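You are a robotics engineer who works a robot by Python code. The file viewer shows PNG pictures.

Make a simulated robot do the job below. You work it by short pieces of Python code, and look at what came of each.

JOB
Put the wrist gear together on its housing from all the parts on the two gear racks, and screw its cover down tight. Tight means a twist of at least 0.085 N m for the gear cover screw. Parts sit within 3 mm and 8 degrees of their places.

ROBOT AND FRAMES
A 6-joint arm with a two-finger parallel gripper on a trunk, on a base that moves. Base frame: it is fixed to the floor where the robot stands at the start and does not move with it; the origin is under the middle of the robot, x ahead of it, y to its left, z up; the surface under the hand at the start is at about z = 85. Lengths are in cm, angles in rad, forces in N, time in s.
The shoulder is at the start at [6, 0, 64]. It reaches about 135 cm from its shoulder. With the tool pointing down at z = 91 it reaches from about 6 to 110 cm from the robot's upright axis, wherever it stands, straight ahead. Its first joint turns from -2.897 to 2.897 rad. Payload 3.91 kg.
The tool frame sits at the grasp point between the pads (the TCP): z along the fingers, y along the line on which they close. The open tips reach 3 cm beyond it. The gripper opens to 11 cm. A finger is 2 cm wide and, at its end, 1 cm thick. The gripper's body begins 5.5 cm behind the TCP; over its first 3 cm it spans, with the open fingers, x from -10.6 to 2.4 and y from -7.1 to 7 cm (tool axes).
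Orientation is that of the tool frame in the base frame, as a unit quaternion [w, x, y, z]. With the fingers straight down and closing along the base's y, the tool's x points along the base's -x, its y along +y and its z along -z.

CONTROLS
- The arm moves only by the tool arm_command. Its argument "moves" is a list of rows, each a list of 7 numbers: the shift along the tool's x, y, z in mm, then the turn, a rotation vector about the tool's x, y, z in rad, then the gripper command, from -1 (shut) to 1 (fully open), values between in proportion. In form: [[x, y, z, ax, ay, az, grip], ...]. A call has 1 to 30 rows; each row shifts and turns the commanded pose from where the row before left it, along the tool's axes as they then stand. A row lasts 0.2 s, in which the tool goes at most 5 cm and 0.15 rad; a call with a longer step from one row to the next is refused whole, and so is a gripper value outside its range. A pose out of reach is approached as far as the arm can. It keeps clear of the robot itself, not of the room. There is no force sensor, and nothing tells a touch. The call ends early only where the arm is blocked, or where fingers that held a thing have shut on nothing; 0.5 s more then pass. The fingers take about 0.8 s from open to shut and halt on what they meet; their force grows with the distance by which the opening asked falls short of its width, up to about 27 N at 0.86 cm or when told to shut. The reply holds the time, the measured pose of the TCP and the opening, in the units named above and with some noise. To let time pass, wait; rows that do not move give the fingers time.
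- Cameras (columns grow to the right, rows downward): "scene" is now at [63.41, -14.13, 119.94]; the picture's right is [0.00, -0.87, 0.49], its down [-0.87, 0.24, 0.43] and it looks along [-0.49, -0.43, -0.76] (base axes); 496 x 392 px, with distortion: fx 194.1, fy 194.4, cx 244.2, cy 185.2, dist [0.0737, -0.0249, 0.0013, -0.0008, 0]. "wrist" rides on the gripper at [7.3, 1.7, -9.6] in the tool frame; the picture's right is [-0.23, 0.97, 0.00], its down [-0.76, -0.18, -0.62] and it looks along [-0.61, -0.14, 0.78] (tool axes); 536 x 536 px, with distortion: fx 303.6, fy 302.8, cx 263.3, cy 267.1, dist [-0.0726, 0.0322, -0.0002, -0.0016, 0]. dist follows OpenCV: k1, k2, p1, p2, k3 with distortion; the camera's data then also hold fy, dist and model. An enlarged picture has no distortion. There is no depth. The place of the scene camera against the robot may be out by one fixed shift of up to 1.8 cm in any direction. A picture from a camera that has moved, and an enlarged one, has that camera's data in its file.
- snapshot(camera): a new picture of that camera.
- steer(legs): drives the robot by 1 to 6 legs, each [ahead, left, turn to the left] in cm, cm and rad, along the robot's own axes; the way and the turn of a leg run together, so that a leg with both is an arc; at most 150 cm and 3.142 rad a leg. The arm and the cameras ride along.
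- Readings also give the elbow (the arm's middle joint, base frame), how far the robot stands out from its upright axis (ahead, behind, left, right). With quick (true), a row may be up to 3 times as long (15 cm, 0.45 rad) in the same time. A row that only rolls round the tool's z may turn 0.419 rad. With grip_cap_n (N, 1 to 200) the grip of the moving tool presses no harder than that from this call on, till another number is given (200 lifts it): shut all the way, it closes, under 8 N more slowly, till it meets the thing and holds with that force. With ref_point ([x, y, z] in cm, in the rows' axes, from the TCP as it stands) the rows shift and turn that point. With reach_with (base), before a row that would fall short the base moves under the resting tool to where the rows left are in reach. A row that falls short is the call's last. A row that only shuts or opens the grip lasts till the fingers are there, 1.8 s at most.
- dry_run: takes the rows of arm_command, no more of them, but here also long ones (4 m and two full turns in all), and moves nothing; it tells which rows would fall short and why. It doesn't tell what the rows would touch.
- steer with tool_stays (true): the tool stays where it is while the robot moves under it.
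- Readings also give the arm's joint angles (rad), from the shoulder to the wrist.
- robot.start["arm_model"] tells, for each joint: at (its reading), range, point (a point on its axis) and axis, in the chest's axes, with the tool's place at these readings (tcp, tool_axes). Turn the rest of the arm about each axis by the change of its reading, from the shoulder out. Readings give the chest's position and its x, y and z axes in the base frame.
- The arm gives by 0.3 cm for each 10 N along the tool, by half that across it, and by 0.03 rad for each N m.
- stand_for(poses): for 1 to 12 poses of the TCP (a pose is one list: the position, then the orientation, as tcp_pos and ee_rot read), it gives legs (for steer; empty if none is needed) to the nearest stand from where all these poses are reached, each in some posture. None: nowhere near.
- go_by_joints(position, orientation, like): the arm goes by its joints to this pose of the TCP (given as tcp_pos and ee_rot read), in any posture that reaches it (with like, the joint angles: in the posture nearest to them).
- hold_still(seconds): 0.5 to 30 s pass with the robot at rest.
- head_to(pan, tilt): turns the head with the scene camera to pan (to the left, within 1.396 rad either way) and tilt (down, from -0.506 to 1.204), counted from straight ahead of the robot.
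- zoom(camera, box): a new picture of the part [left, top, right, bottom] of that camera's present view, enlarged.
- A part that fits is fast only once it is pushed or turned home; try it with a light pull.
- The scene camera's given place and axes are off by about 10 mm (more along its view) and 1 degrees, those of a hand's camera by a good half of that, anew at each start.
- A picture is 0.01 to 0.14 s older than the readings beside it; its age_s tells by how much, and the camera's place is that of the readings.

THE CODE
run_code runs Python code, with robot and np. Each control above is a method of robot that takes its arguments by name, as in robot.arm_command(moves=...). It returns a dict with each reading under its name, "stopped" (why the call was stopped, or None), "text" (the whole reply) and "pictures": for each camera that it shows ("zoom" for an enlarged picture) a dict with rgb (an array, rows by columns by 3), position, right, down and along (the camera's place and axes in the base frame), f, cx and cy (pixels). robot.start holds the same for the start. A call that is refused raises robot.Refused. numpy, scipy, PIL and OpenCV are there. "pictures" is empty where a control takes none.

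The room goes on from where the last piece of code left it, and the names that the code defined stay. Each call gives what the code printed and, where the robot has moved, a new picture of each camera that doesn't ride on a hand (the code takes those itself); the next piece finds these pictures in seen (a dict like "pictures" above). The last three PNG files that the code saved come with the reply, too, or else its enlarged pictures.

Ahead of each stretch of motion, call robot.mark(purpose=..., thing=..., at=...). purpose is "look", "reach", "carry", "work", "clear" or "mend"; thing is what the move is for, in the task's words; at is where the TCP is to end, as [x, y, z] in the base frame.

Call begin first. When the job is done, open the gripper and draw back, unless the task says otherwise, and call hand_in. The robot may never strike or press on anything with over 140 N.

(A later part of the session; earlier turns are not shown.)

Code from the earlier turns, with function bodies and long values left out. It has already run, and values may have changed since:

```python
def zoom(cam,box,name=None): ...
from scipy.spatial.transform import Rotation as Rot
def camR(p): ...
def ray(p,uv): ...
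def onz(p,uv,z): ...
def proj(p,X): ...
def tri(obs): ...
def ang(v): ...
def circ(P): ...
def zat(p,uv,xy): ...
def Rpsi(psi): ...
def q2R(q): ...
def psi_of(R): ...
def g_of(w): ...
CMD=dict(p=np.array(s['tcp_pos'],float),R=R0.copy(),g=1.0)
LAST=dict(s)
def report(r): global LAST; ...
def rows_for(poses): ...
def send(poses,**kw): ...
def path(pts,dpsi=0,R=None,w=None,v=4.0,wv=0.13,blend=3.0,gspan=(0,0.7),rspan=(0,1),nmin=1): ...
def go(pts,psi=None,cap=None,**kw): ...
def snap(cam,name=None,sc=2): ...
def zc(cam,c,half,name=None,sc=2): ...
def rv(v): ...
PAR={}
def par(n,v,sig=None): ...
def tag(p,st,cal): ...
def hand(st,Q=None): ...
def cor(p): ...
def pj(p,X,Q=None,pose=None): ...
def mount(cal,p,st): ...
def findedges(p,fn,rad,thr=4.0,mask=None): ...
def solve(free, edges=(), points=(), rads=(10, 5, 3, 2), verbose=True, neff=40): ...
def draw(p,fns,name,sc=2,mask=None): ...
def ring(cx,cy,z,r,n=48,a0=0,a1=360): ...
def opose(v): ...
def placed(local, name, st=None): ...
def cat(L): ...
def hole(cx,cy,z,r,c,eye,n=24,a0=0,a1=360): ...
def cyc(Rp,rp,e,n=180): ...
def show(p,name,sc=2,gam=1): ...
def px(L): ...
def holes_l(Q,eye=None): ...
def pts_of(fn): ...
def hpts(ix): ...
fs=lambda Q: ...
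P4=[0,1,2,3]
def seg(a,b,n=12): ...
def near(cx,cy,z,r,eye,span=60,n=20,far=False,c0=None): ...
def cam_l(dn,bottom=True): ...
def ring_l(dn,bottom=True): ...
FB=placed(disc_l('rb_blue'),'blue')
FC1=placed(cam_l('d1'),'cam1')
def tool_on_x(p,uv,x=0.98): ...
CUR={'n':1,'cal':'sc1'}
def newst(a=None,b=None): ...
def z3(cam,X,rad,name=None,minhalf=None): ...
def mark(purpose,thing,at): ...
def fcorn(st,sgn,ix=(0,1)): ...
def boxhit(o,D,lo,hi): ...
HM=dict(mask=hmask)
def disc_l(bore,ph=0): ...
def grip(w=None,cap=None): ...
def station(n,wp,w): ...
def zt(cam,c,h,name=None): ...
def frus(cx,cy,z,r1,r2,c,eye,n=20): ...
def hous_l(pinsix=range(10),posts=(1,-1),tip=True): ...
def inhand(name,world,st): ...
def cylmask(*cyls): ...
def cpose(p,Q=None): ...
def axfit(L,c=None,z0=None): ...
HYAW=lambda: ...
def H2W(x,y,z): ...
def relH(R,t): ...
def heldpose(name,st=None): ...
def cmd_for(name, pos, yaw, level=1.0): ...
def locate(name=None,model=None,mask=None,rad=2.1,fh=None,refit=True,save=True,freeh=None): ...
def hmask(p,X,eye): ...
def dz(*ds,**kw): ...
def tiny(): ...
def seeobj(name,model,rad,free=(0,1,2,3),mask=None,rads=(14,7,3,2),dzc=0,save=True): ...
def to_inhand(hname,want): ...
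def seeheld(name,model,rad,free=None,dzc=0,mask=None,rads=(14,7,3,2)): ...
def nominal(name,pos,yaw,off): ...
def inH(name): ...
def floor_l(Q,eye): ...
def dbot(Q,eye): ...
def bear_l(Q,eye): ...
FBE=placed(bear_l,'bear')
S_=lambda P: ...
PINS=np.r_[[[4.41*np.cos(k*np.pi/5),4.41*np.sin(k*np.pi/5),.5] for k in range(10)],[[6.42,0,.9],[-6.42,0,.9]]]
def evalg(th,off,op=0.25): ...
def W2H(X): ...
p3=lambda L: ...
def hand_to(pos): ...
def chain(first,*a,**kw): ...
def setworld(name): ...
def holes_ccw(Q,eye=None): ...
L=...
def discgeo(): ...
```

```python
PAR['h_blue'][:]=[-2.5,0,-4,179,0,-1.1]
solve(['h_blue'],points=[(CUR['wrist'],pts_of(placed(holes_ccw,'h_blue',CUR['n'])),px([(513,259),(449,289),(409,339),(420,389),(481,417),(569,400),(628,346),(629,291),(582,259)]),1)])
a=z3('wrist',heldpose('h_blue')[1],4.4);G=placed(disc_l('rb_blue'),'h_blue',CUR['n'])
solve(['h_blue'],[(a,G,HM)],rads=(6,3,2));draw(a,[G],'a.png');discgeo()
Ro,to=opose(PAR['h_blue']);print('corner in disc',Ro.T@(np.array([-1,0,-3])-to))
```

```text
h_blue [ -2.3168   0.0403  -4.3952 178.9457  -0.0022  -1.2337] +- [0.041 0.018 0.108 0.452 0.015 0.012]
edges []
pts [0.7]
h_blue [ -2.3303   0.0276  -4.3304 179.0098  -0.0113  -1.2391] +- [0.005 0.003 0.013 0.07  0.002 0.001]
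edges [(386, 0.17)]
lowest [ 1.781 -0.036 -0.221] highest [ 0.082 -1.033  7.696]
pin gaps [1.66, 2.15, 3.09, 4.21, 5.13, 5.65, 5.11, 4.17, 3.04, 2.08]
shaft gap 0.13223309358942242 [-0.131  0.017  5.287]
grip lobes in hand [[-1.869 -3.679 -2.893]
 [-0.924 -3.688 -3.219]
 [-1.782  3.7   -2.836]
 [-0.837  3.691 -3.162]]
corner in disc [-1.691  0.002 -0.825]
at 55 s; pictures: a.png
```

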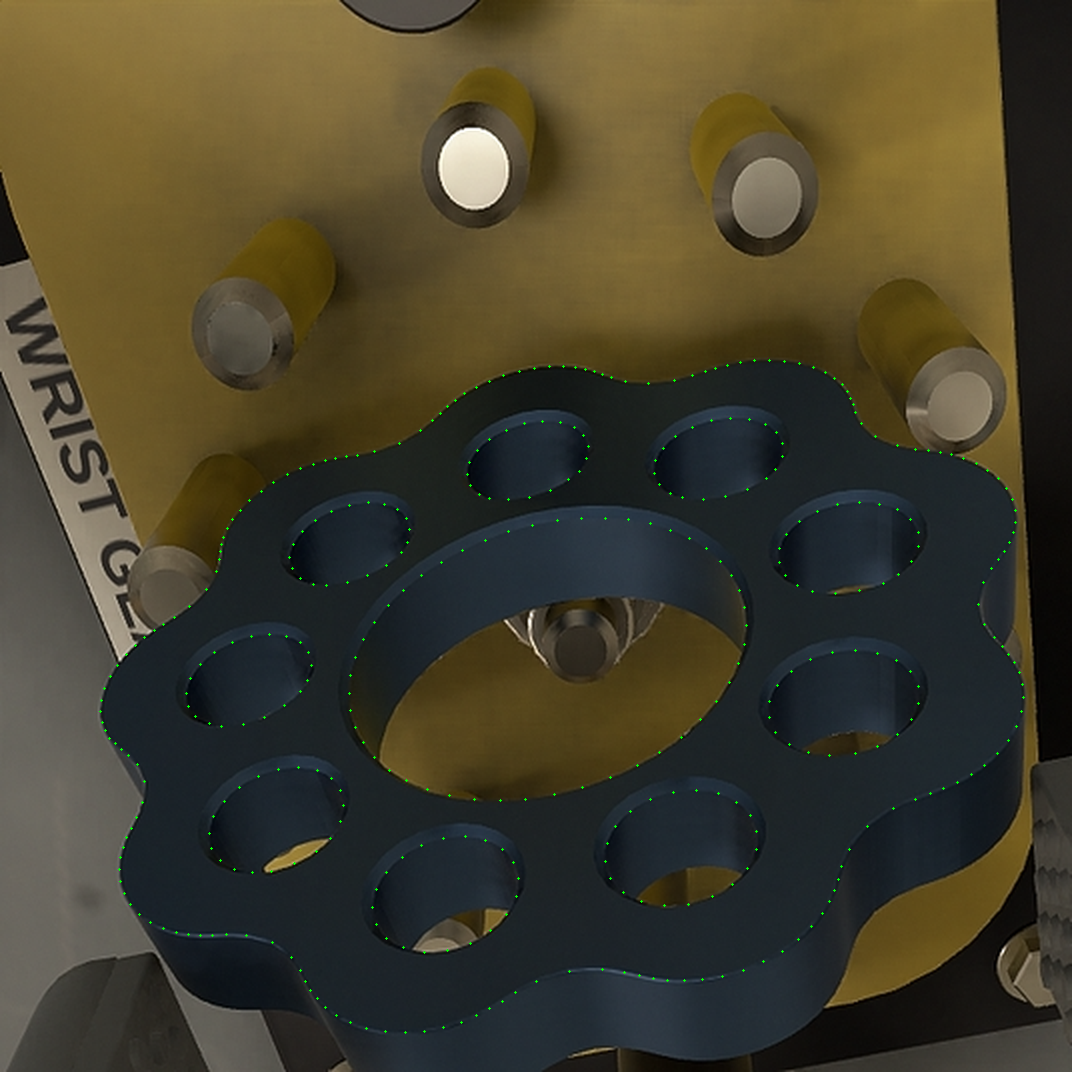

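```python
OFFT=np.array([-.1,.2,.35])
def arcp(th): th=np.radians(th);return H2W(1.8-5.78*np.cos(th)-1,13.2,-6.2+5.78*np.sin(th)+3)-OFFT
mark('mend','blue disc',arcp(2))
p=CMD['p'];a0=arcp(84)+[0,0,.1]
P=path([p+[0,0,1.5],[a0[0],a0[1],p[2]+1.5],a0],v=1.5,blend=1.0)
P+=[(arcp(t),CMD['R'],-1.0) for t in (79,73,66,58,50,42,34,26,19,13,9,7)]
send(P)
PAR['h_blue'][:]=[-2.75,0.03,-2.33,179,0,-.09]
E=seeheld('h_blue',disc_l('rb_blue'),4.6,rads=(16,10,6,3,2));print(relH(*heldpose('h_blue')),W2H(hand(CUR['n'])[1]))
```

```text
t 61.5 tcp [ 27.93 -49.44  90.4 ] psi -102.34 w 3.4 err [-0.09   0.41   1.516] rot err [ 0.    -0.    -0.002] stopped stopped in row 28: the held thing left the tool; the commanded pose is now the measured one j [1.154, -0.072, 0.0, 1.951, 0.0, 1.262, 0.632]
time: 61.5
tcp_pos: [27.93, -49.44, 90.4]
ee_rot: [0.0, 0.779, 0.627, 0.0]
grip_width: 3.4
joint angles: [1.154, -0.072, 0.0, 1.951, 0.0, 1.262, 0.632]
elbow: [5.83, -0.52, 123.45]
joints allow a turn about the tool's z of: [2.269, -3.491]
robot x, y, heading: [-0.01, -0.19, 0.004]
stands out: [34.2, 30.5, 30.5, 60.7]
chest position: [6.07, -0.01, 63.98]
chest axes: [[1.0, 0.0, -0.0016], [0.0, 1.0, 0.0014], [0.0016, -0.0014, 1.0]]
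head pan, tilt: [-0.168, 0.515]
stopped in row 28: the held thing left the tool; the commanded pose is now the measured one
station 24 hand [ 27.991 -49.326  90.513] -cmd [-0.029  0.524  1.629] rot-cmd [ 4.   3.2 -0.1]
h_blue [ -2.7479   0.0438  -2.4226 179.3892   0.0471  -0.0959] +- [0.003 0.003 0.007 0.06  0.003 0.003]
edges [(32, 0.6), (21, 0.8)]
[ -1.744  13.164  -3.035  -0.728 -43.045  92.461] [[-4.5   13.199 -0.621]]
at 62 s; pictures: scene, a.png, b.png
```

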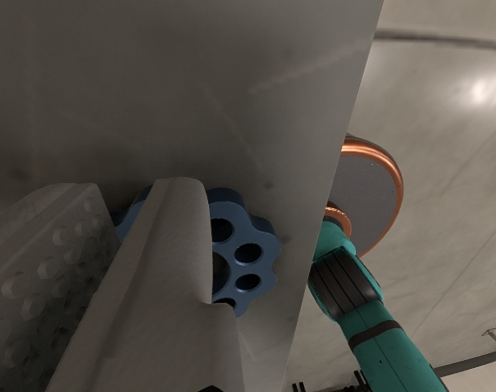

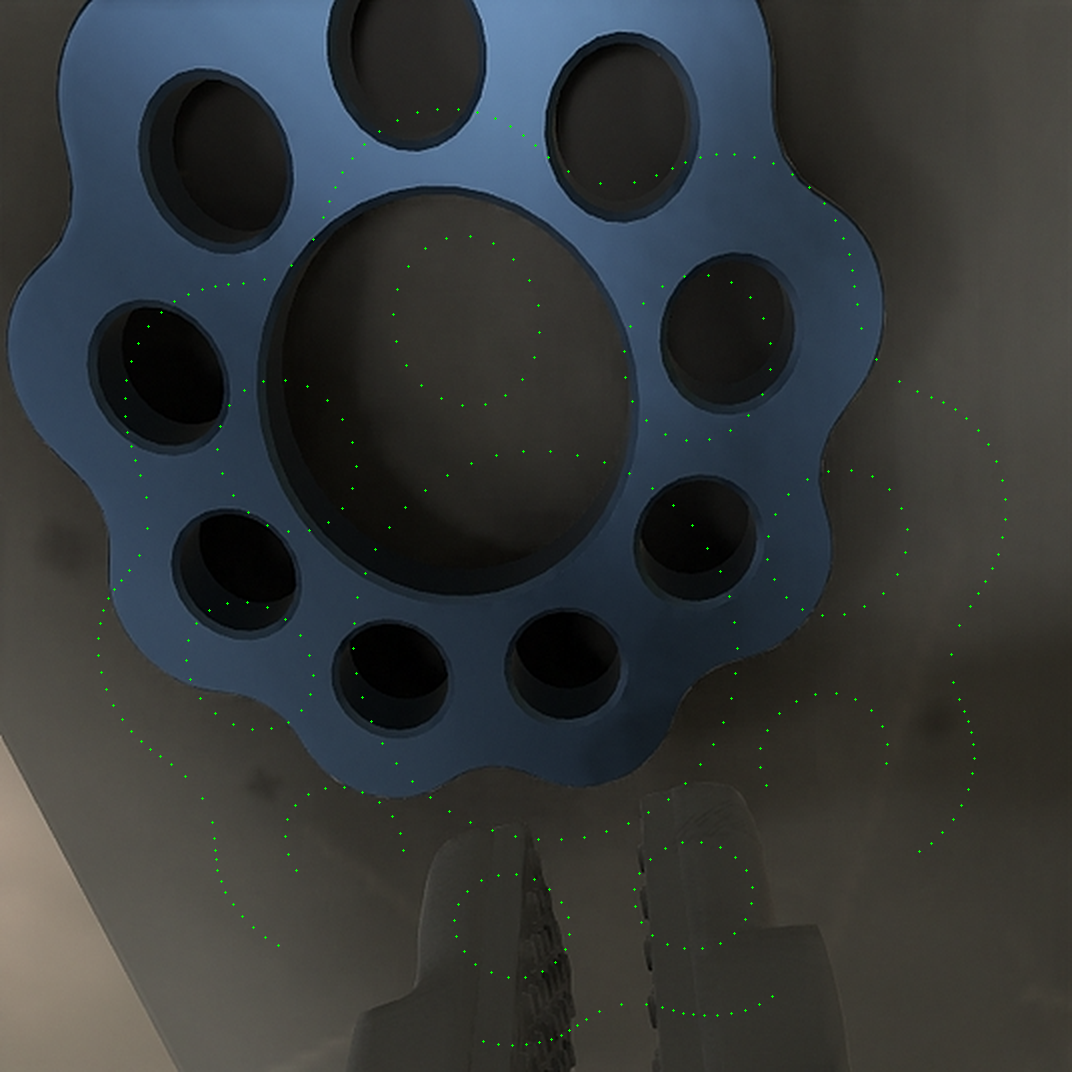

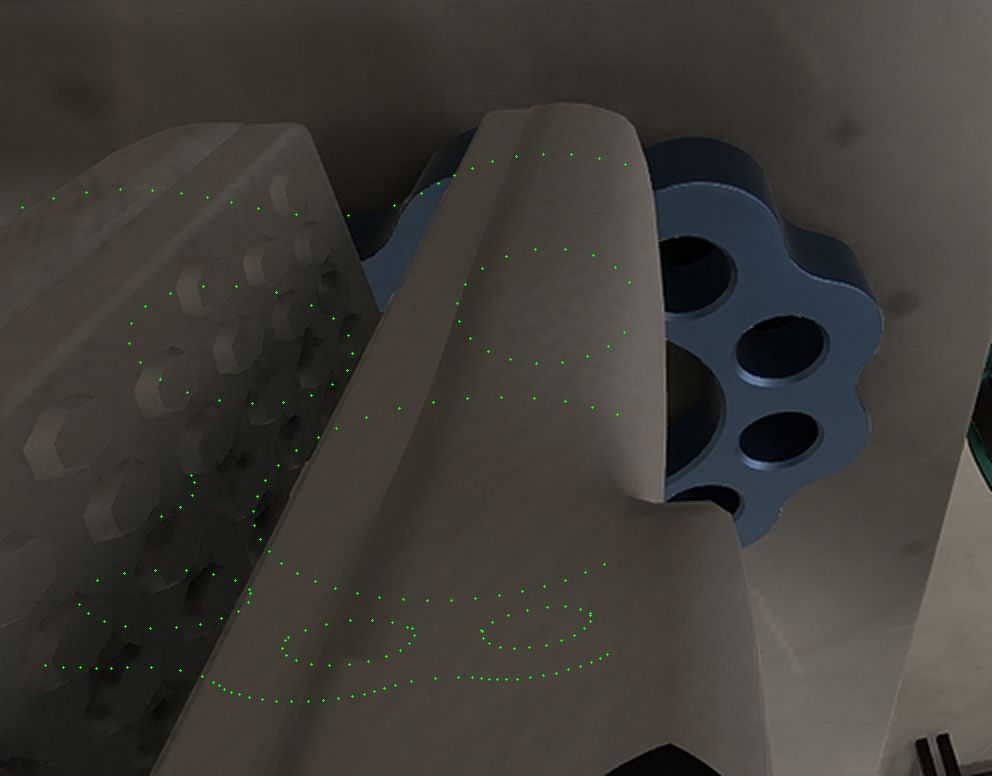

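```python
def resync():
    R,t=hand(CUR['n']);CMD['p']=np.array(LAST['tcp_pos'],float);CMD['R']=Rot.from_matrix([R,q2R(LAST['ee_rot'])]).mean().as_matrix()
resync();print(len(P))
LAST['grip_width']=0.5
n=newst('a.png')
a=E[0][0];h=px([(407,52),(216,160),(159,376),(237,574),(392,678),(566,663),(699,540),(731,334),(622,127)])
Pz=onz(cor(a),h,85.93);c=Pz.mean(0);PAR['blue'][:]=[*c,ang(Pz[0]-c),0,0]
a=z3('wrist',c,4.5);solve([('blue',P4)],[(a,FB,HM)],rads=(12,6,3,2));inH('blue')
a=z3('wrist',PAR['cam1'][:3],3);draw(a,[FC1],'b.png');draw(CUR['scene'],[FC1,FB],'c.png')
```

```text
32
station 25 hand [ 27.996 -49.268  90.513] -cmd [0.066 0.172 0.113] rot-cmd [2.8 3.2 0.9]
blue [ 28.4579 -44.7786  85.9761  68.536    0.       0.    ] +- [0.002 0.002 0.008 0.053]
edges [(393, 0.26)]
blue in housing [ 0.042 13.706 -5.158 -9.241 -0.     0.   ]
at 62 s; pictures: a.png, b.png, c.png
```

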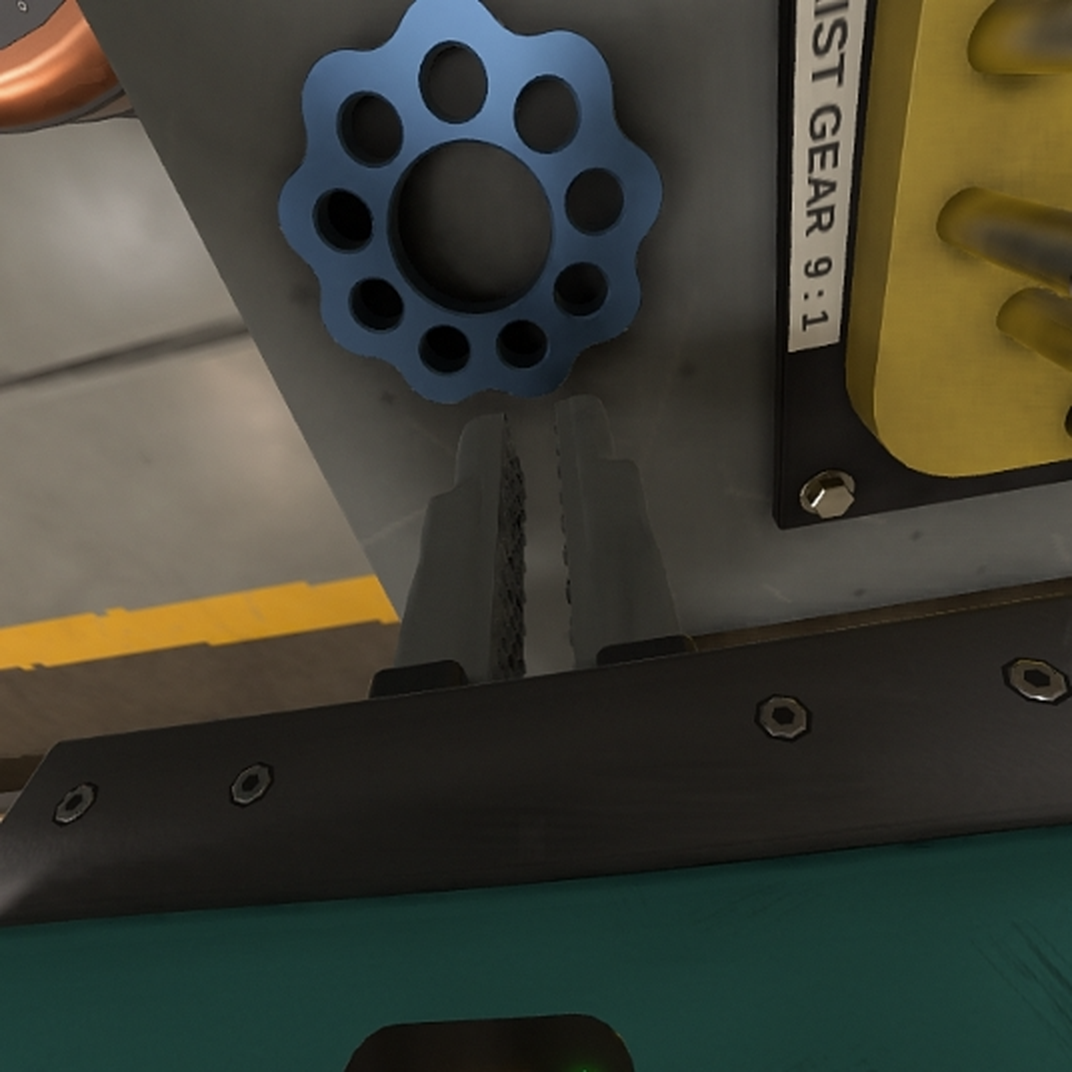

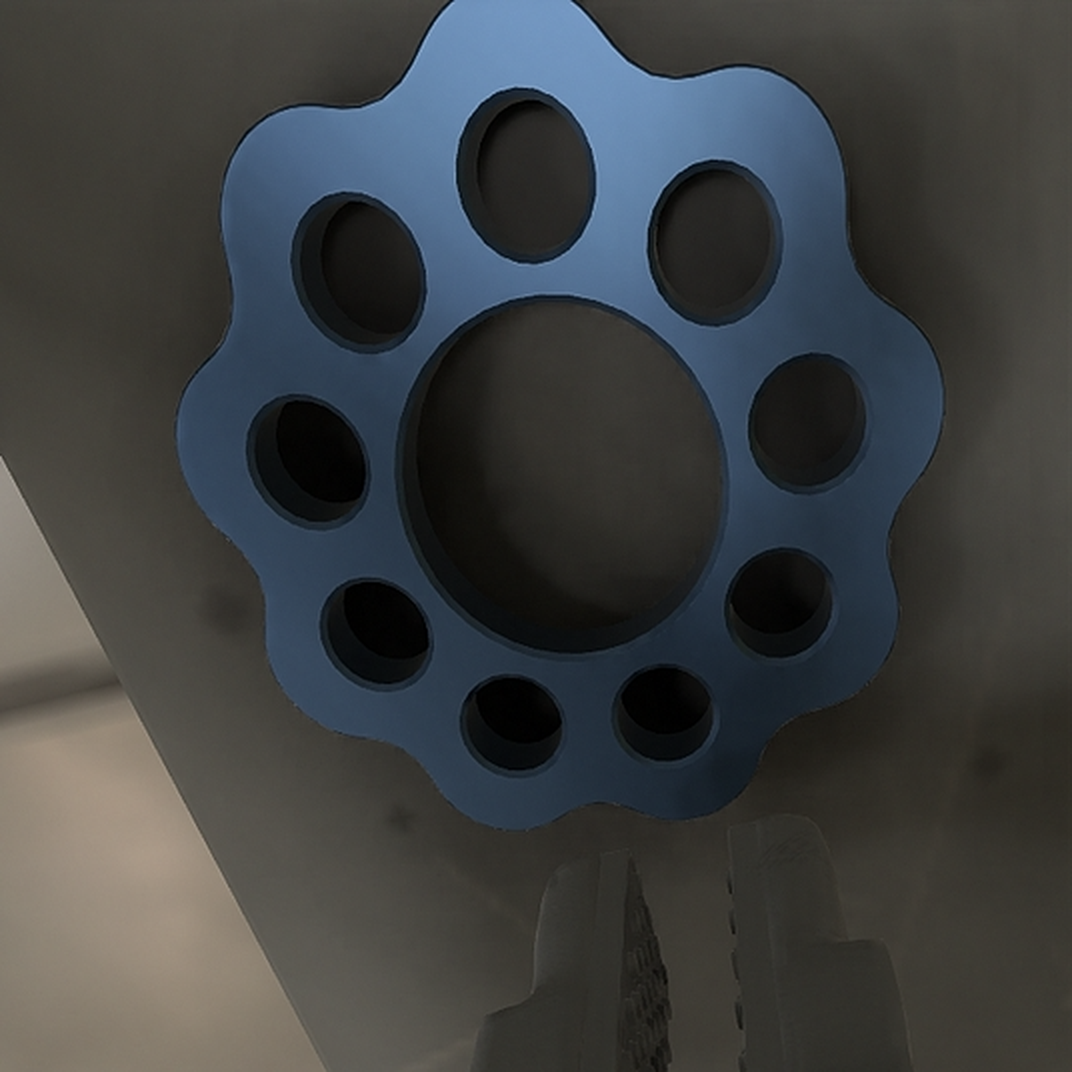

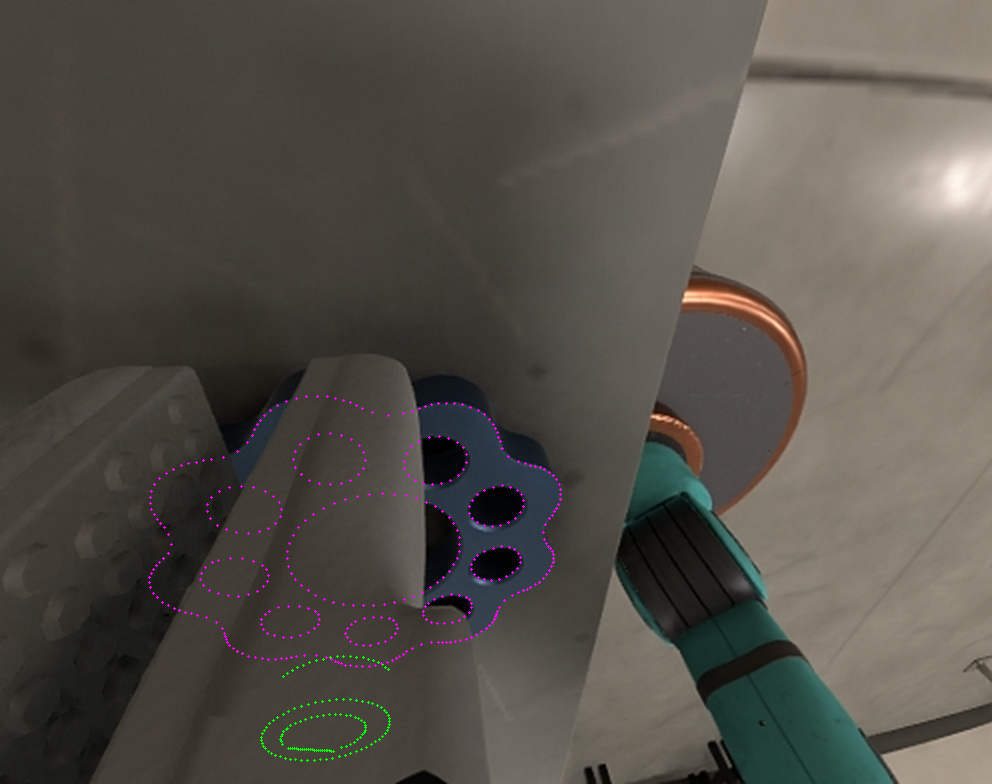

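```python
OFF=np.array([0.05,.15,.1])
tg=PAR['bear'][:3]+[0,0,3+1.2]-OFF
mark('reach','bearing',tg-[0,0,1.75])
CMD['g']=g_of(1)
p=CMD['p'];go([[p[0]+.5,p[1]-3,94],[tg[0],tg[1],94],tg],R=Rpsi(-84.2),w=6.6,blend=2,v=3.5)
E=seeobj('bear',bear_l,3.0,free=(0,1,2),rads=(20,10,5,2))
show(CUR['wrist'],'c.png')
```

```text
t 64.6 tcp [ 31.73 -66.3   91.78] psi -84.16 w 6.64 err [0.056 0.199 0.145] rot err [-0.    -0.     0.001] stopped None j [1.203, 0.204, 0.0, 1.606, 0.002, 1.328, 0.267]
station 26 hand [ 31.706 -66.261  91.923] -cmd [0.032 0.238 0.288] rot-cmd [-0.6 -2.2  1.1]
bear [ 31.6714 -66.3551  87.6793   0.       0.       0.    ] +- [0.001 0.001 0.002]
edges [(186, 0.26), (189, 0.32)]
in hand [ 0.086 -0.053 -4.243 84.134 -0.002  0.001]
at 65 s; pictures: scene, a.png, b.png, c.png
```

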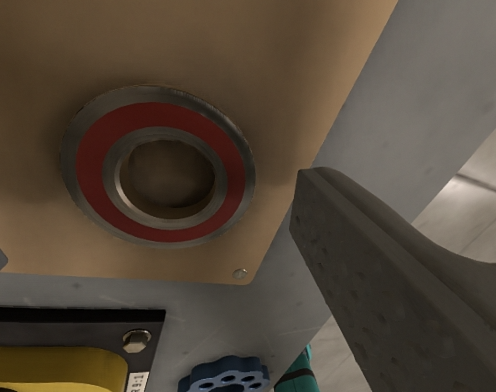

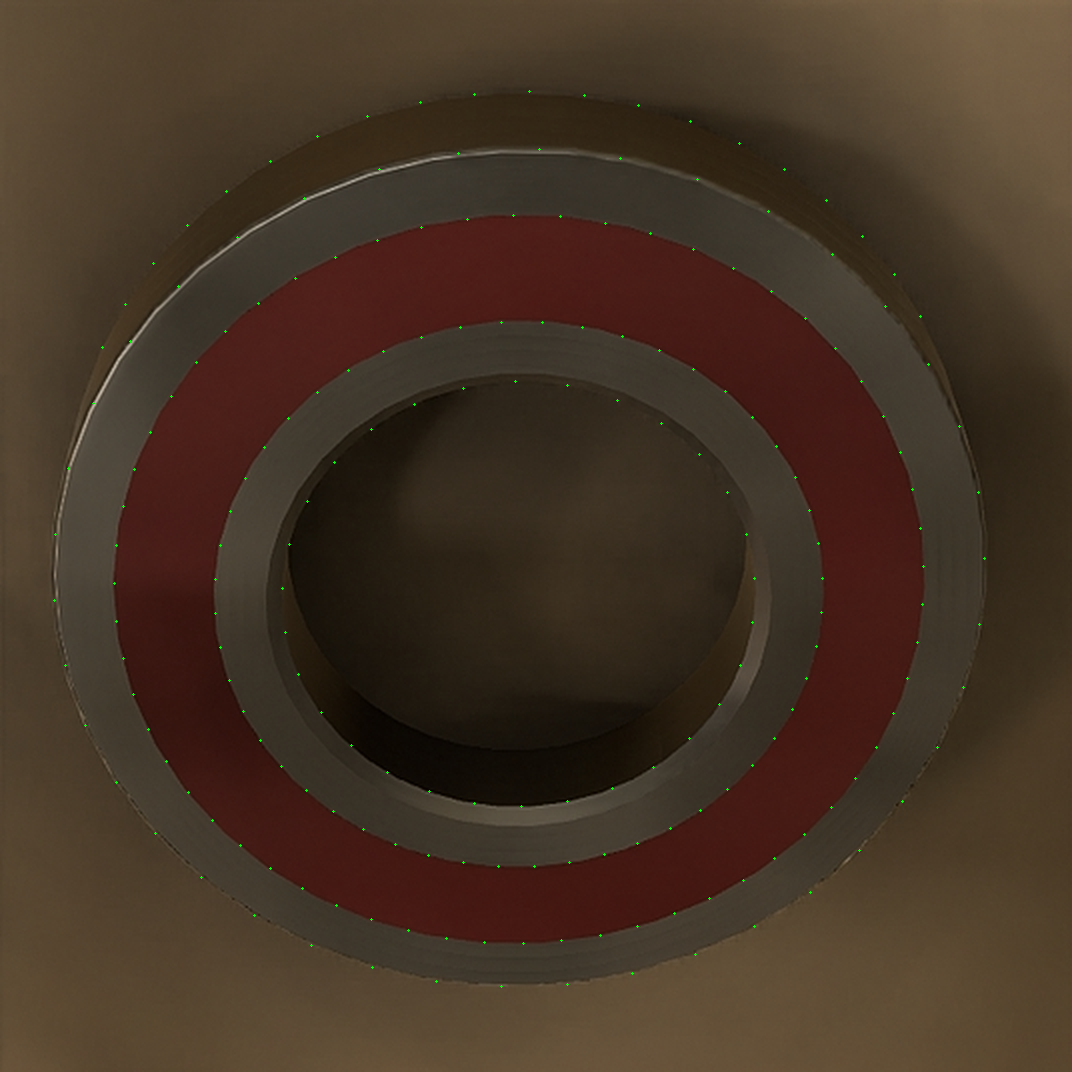

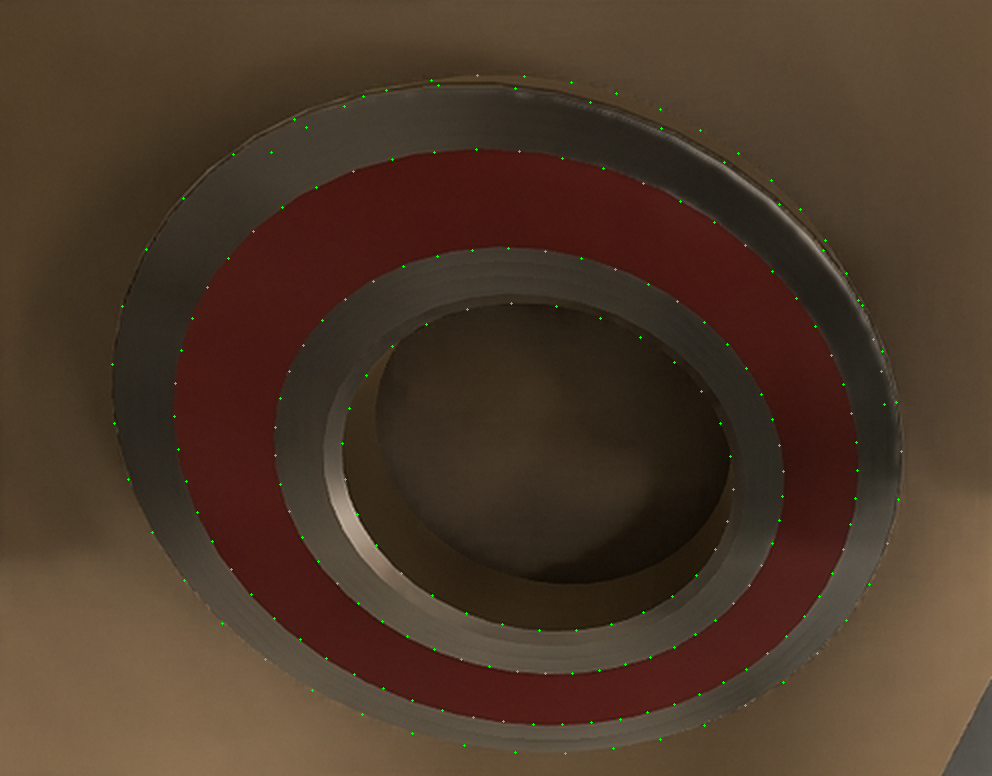

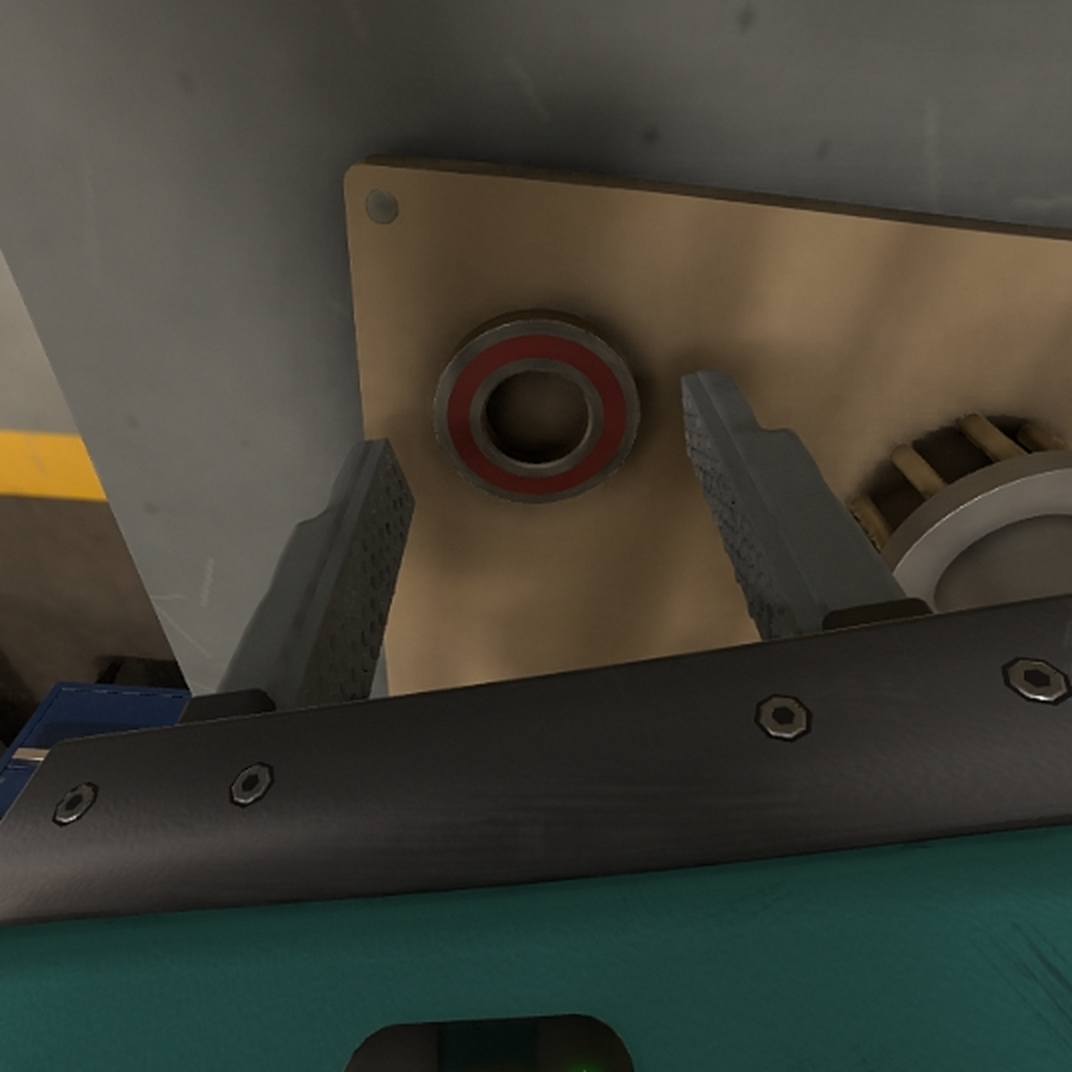

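```python
go([to_inhand('h_bear',[0,0,-2.56])],v=0.8)
E=seeobj('bear',bear_l,3.0,free=(0,1,2),rads=(20,10,5,2),save=False)
```

```text
t 65.8 tcp [ 31.55 -66.52  90.05] psi -84.16 w 6.64 err [-0.084  0.071  0.099] rot err [-0.    -0.     0.001] stopped None j [1.204, 0.213, 0.0, 1.628, 0.002, 1.299, 0.265]
station 27 hand [ 31.673 -66.504  90.118] -cmd [0.039 0.087 0.167] rot-cmd [ 1.1 -3.6  0.4]
bear [ 31.7493 -66.4433  87.6021   0.       0.       0.    ] +- [0.001 0.001 0.002]
edges [(189, 0.27), (182, 0.45)]
in hand [-0.051  0.073 -2.517 84.178 -0.004 -0.001]
at 66 s; pictures: scene, t.png
```

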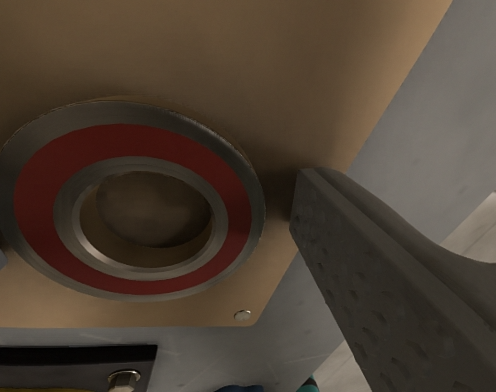

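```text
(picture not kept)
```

```python
grip(cap=18)
OFFH=np.array([0.08,.05,.12])
tg=H2W(0,0,2.5+.4)-OFFH
mark('carry','bearing',tg-[0,0,2.6])
p=CMD['p'];go([[p[0],p[1],97.5],[tg[0],tg[1],97.5],tg],R=Rpsi(-48.2),blend=2.2,v=3.5,rspan=(.1,.8))
MBe=dict(mask=cylmask(('h_bear',True,0,2.68,-.85,0.0)))
L=locate('h_bear',bear_l,MBe,rad=3,freeh=[0,1,2,4,5])
```

```text
t 66.9 tcp [ 31.59 -66.53  90.05] psi -84.25 w 5.15 err [-0.044  0.061  0.099] rot err [ 0.001  0.004 -0.001] stopped None j [1.204, 0.213, 0.0, 1.627, 0.0, 1.302, 0.265]
t 69.8 tcp [ 41.86 -47.7   94.16] psi -48.01 w 5.14 err [0.096 0.072 0.246] rot err [0.003 0.001 0.003] stopped None j [0.929, 0.01, 0.0, 1.799, 0.003, 1.332, -0.091]
station 28 hand [ 41.924 -47.54   94.042] -cmd [0.16  0.232 0.127] rot-cmd [ 4.4 -0.2  3.6]
h_bear [-0.0944  0.0022 -2.4807 84.1782  0.0004 -0.0012] +- [0.001 0.001 0.002 0.002 0.001]
edges [(191, 0.3), (184, 0.3)]
st28 [-0.0103 -0.0099  0.0514 -0.0028  0.0003 -0.0017] +- [0.011 0.007 0.005 0.    0.001 0.   ]
edges [(340, 0.19), (209, 0.23)]
hand [ 41.9   -47.582  94.11 ] -cmd [0.136 0.189 0.196] rot-cmd [1.6 0.1 1.9] in housing [   0.148   -0.025    2.976 -125.868    0.428   -1.574]
PART in housing [  0.209   0.051   0.496 -41.69   -0.792  -1.23 ]
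at 70 s; pictures: scene, a.png, b.png, c.png
```

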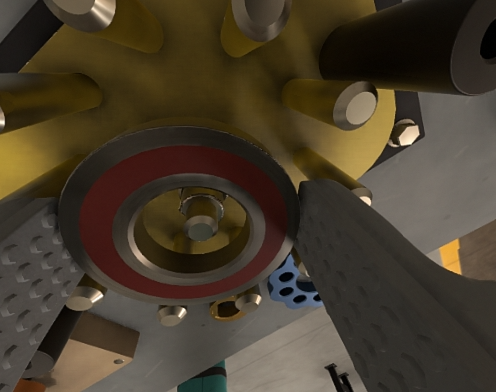

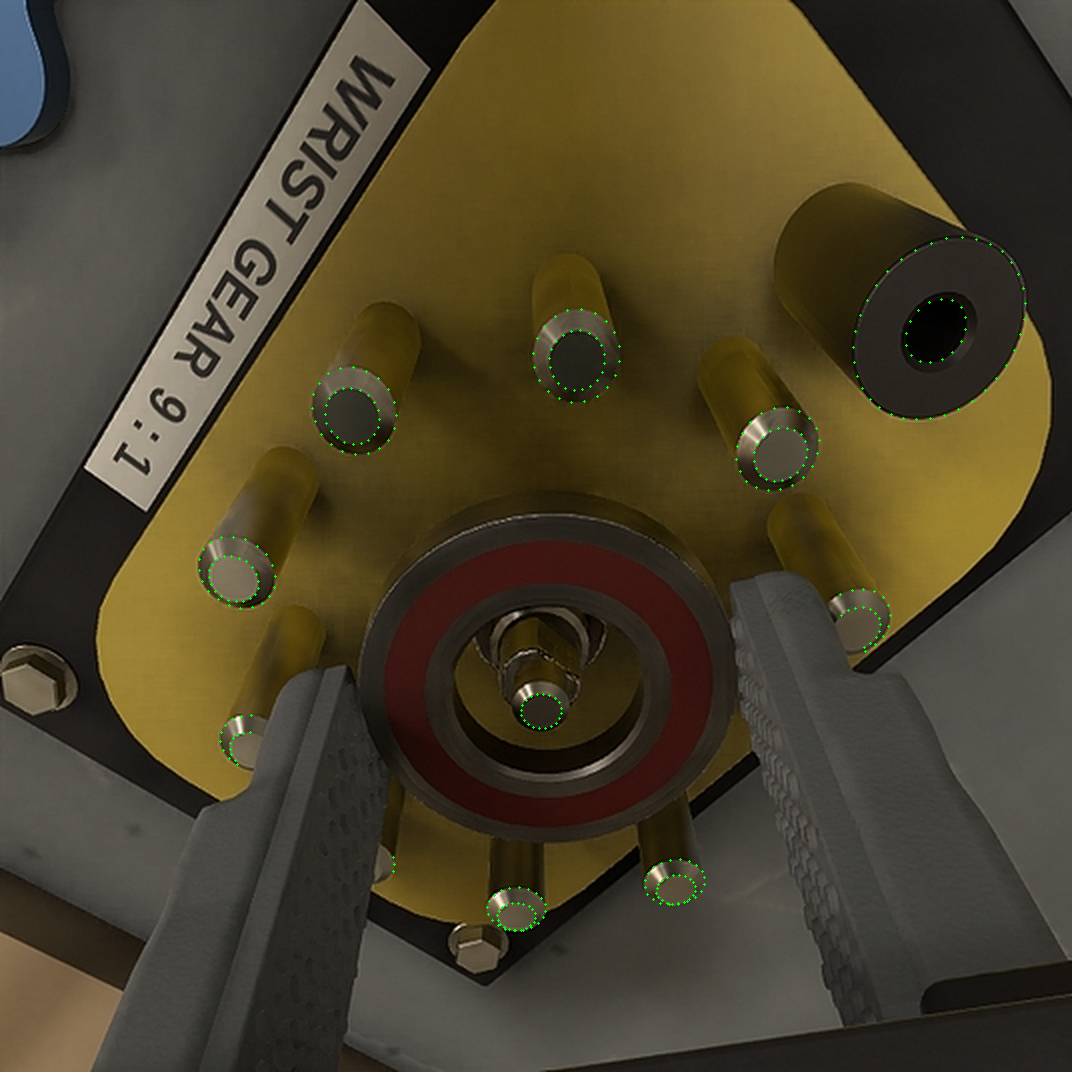

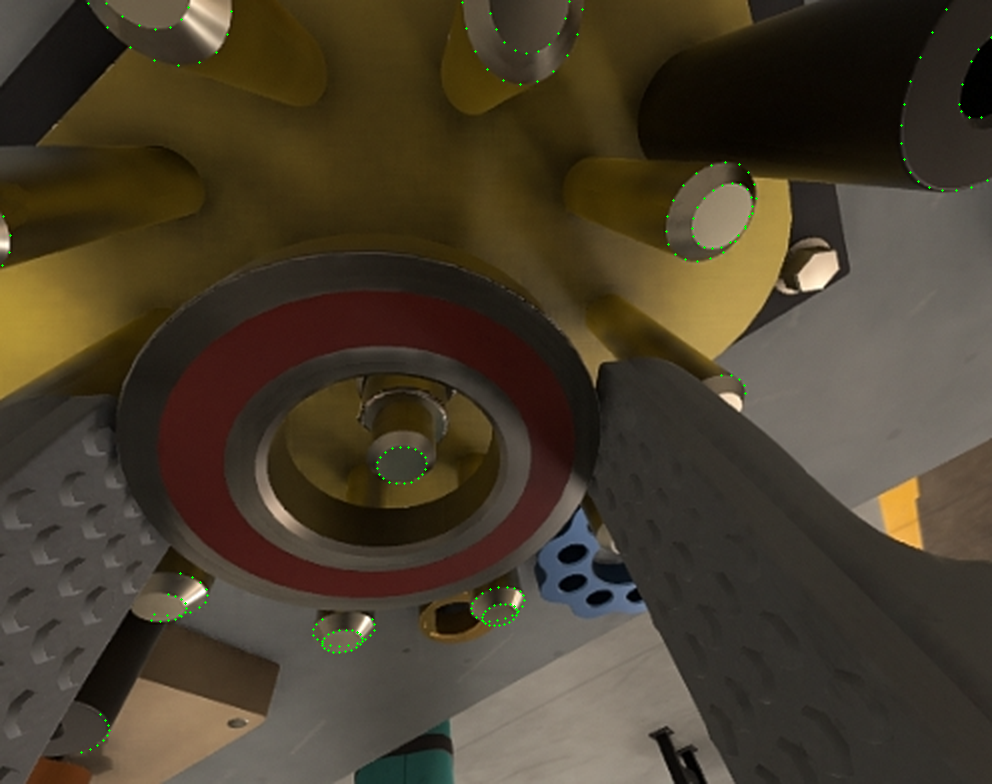

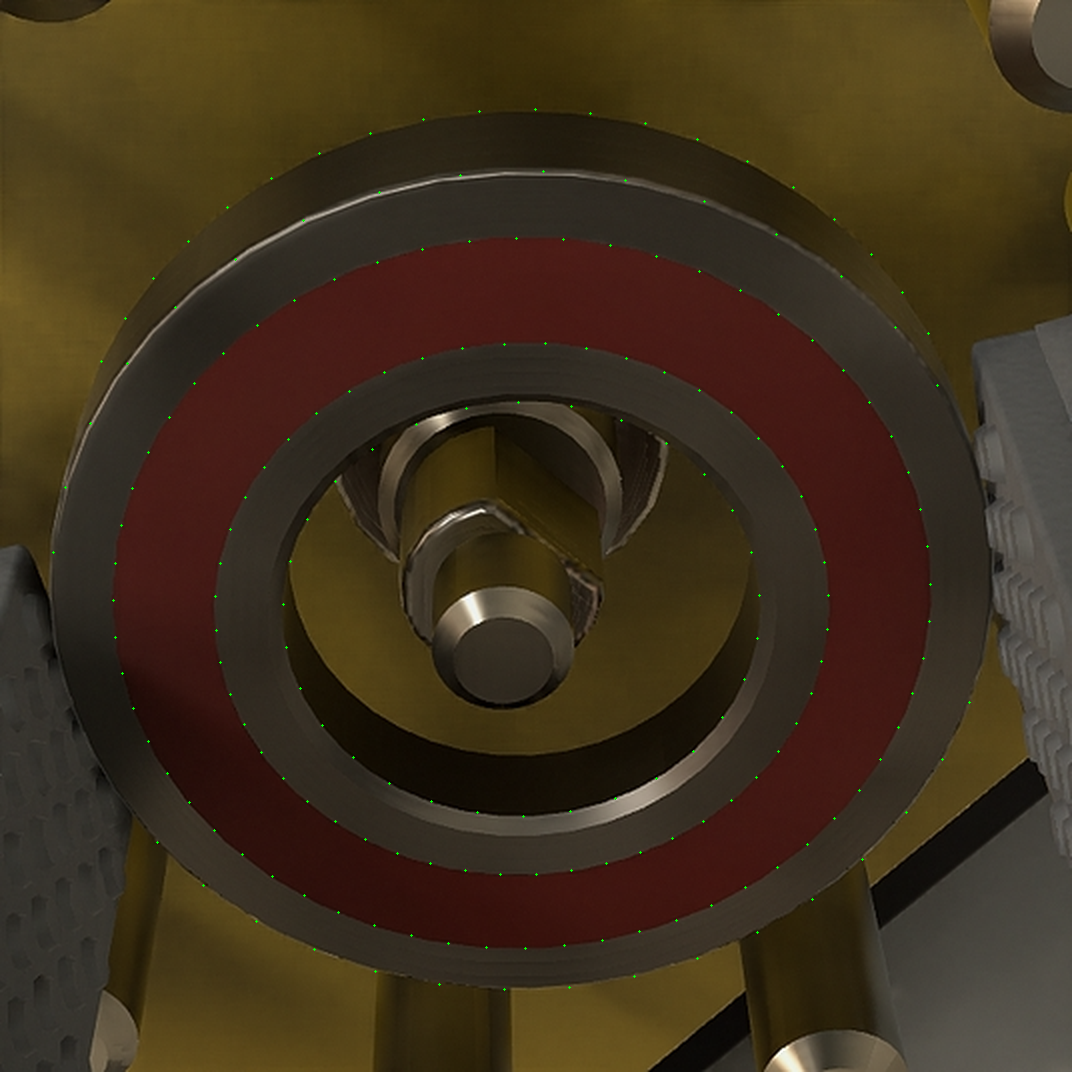

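```python
def part_to(name,x,y,z): return CMD['p']+H2W(x,y,z)-heldpose(name)[1]
def lower(p,R=None,lat=0.5,v=0.9):
    # sideways trim in the first part of the way down, then straight down
    c=CMD['p'];h=c[2]-p[2];m=np.array([p[0],p[1],c[2]-min(lat,h*.6)])
    return go([m,p],R=CMD['R'] if R is None else R,v=v,blend=.1,rspan=(0,min(.6,lat/h)),nmin=3)
lower(part_to('h_bear',0,0,-2.12))
L=locate('h_bear',bear_l,MBe,rad=3,freeh=[0,1,2,4,5],save=False);show(L['zw'],'a.png')
```

```text
t 71.0 tcp [ 42.02 -48.12  91.29] psi -48.01 w 5.14 err [ 0.25  -0.133 -0.009] rot err [0.003 0.001 0.003] stopped None j [0.93, 0.021, 0.0, 1.836, 0.003, 1.283, -0.091]
station 29 hand [ 42.04  -47.832  91.435] -cmd [0.27  0.155 0.136] rot-cmd [3.4 0.7 2.8]
h_bear [-0.0953  0.0035 -2.4812 84.1782  0.0001 -0.0008] +- [0.001 0.001 0.002 0.002 0.001]
edges [(175, 0.38), (159, 0.34)]
st29 [-0.0698  0.0084 -0.078   0.0002 -0.0004 -0.    ] +- [0.012 0.006 0.007 0.001 0.001 0.001]
edges [(270, 0.14), (12, 0.62)]
hand [ 41.974 -47.822  91.357] -cmd [0.204 0.165 0.058] rot-cmd [3.7 0.3 2.7] in housing [  -0.07    -0.148    0.223 -125.821    1.043   -3.521]
PART in housing [ -0.003  -0.07   -2.258 -41.643   0.316  -3.102]
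at 71 s; pictures: scene, a.png
```

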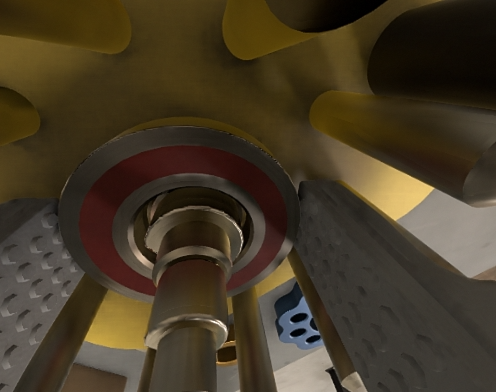

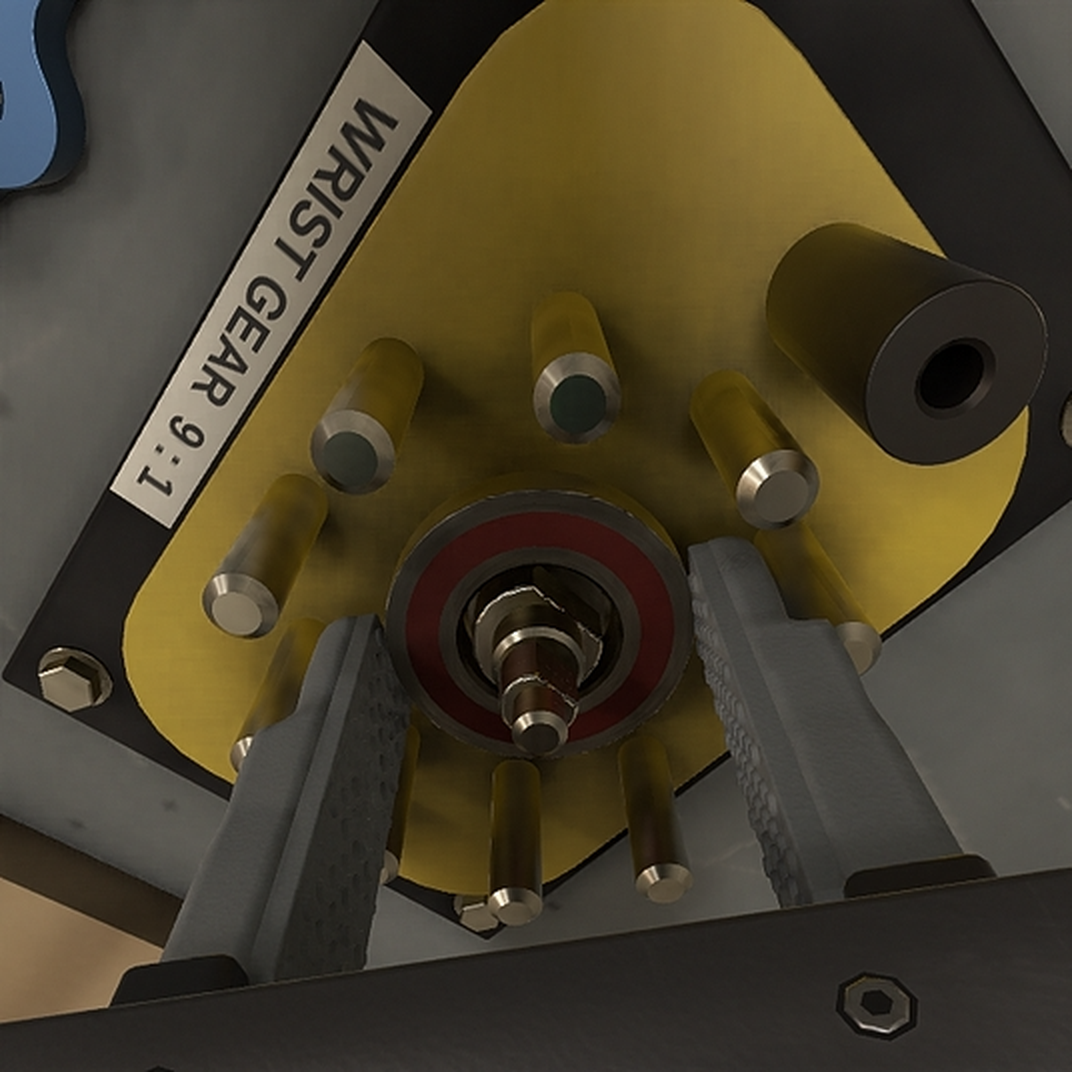

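```python
p=part_to('h_bear',0,0.01,-2.30)
send([(p,CMD['R'],-1.0)]*2+[(p,CMD['R'],g_of(5.55))])
L=locate(save=False)
PAR['bear'][:]=[*H2W(0,0,-3.0),0,0,0]
def check(name,F,rad,free=(0,1,2,4,5),rads=(14,7,3,2)):
    a=z3('wrist',PAR[name][:3],rad);b=z3('scene',PAR[name][:3],rad);solve([(name,list(free))],[(a,F,HM),(b,F,HM)],rads=rads);draw(a,[F],'a.png',mask=hmask);return inH(name)
check('bear',FBE,3.2)
```

```text
t 72.0 tcp [ 41.66 -48.04  91.33] psi -48.01 w 5.54 err [-0.032 -0.073  0.073] rot err [0.003 0.001 0.003] stopped None j [0.932, 0.021, 0.0, 1.838, 0.003, 1.283, -0.093]
station 30 hand [ 41.933 -47.841  91.359] -cmd [0.241 0.126 0.102] rot-cmd [ 5.5 -1.4  3.2]
st30 [-0.0991  0.0739 -0.0365 -0.0011  0.0002 -0.0004] +- [0.011 0.006 0.006 0.001 0.001 0.001]
edges [(277, 0.13), (17, 0.12)]
hand [ 41.829 -47.779  91.329] -cmd [0.137 0.188 0.072] rot-cmd [ 4.4 -1.2  2.8] in housing [  -0.059    0.002    0.195 -125.817   -0.246   -4.518]
bear [ 41.8631 -47.7118  88.1274   0.       0.0031  -0.0023] +- [0.001 0.001 0.002 0.002 0.002]
edges [(172, 0.32), (159, 0.33)]
bear in housing [  0.014  -0.017  -3.007 -77.777  -1.62   -3.526]
at 72 s; pictures: scene, a.png
```

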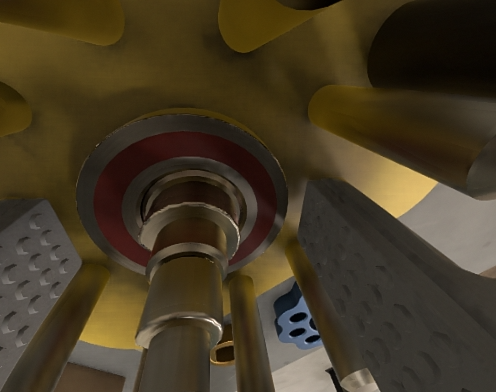

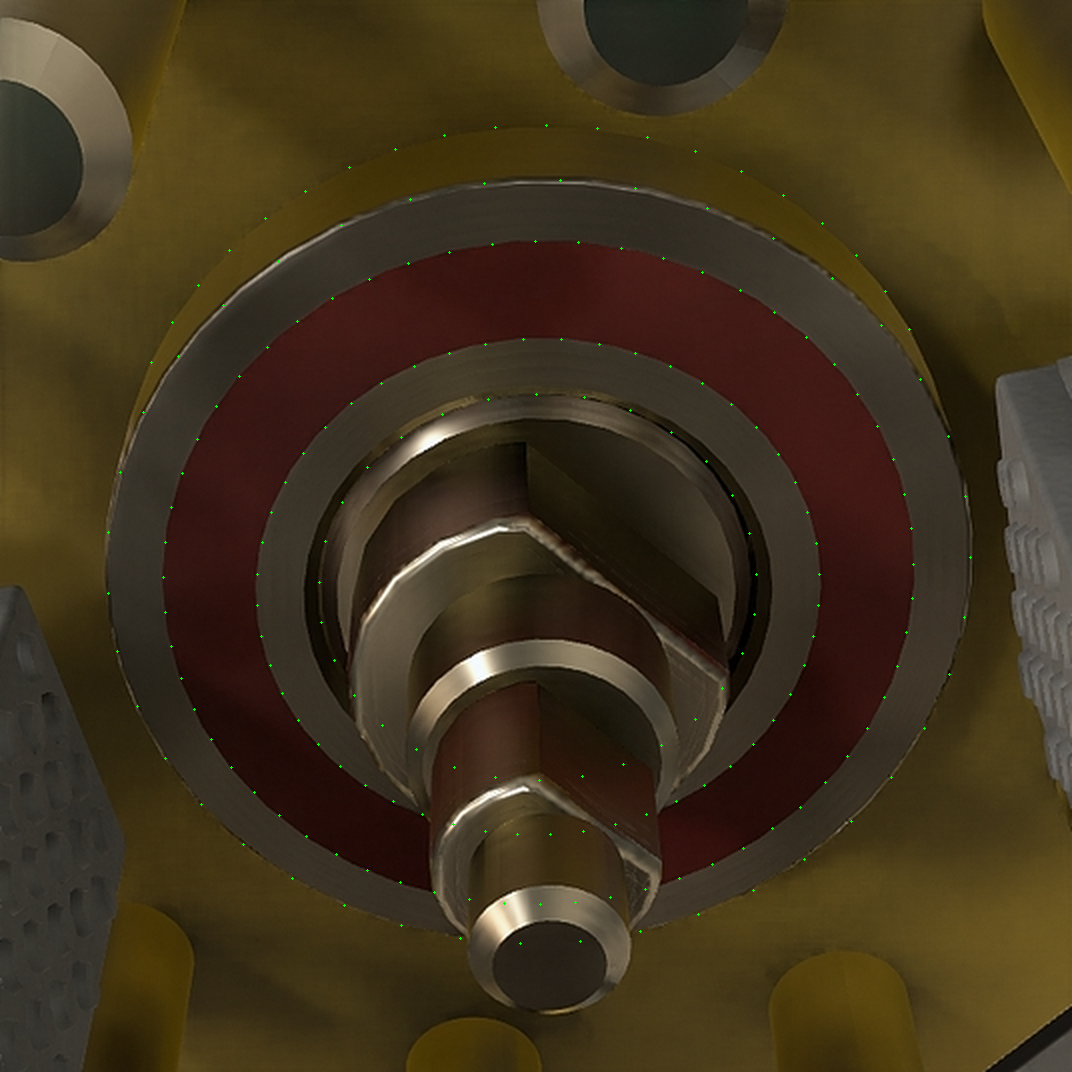

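```python
R_,t_=opose(PAR['cam1']);gc1=t_+R_@[PAR['d1'][1],0,0]
OFF=np.array([.15,.2,.08]);tg=gc1+[0,0,4.2]-OFF
mark('reach','lower eccentric cam',tg-[0,0,2])
p=CMD['p'];go([[p[0],p[1],97],[tg[0],tg[1],97],tg],R=Rpsi(-75),w=4.5,blend=2,v=3.5,rspan=(.2,.85),gspan=(.2,.7))
E=seeobj('cam1',cam_l('d1'),2.4,rads=(24,12,6,2))
```

```text
t 74.7 tcp [ 31.96 -38.59  90.03] psi -75.21 w 4.46 err [ 0.065 -0.055 -0.019] rot err [-0.002  0.001 -0.004] stopped None j [0.979, -0.199, 0.0, 2.08, 0.0, 1.26, 0.333]
station 31 hand [ 32.013 -38.453  90.181] -cmd [0.119 0.082 0.132] rot-cmd [-0.1  0.8 -2.1]
cam1 [ 32.2803 -38.1977  85.9626  42.9957   0.       0.    ] +- [0.001 0.001 0.002 0.224]
edges [(140, 0.39), (138, 0.49)]
in hand [ -0.178   0.327  -4.218 118.119   0.001  -0.   ]
at 75 s; pictures: scene, a.png, b.png
```

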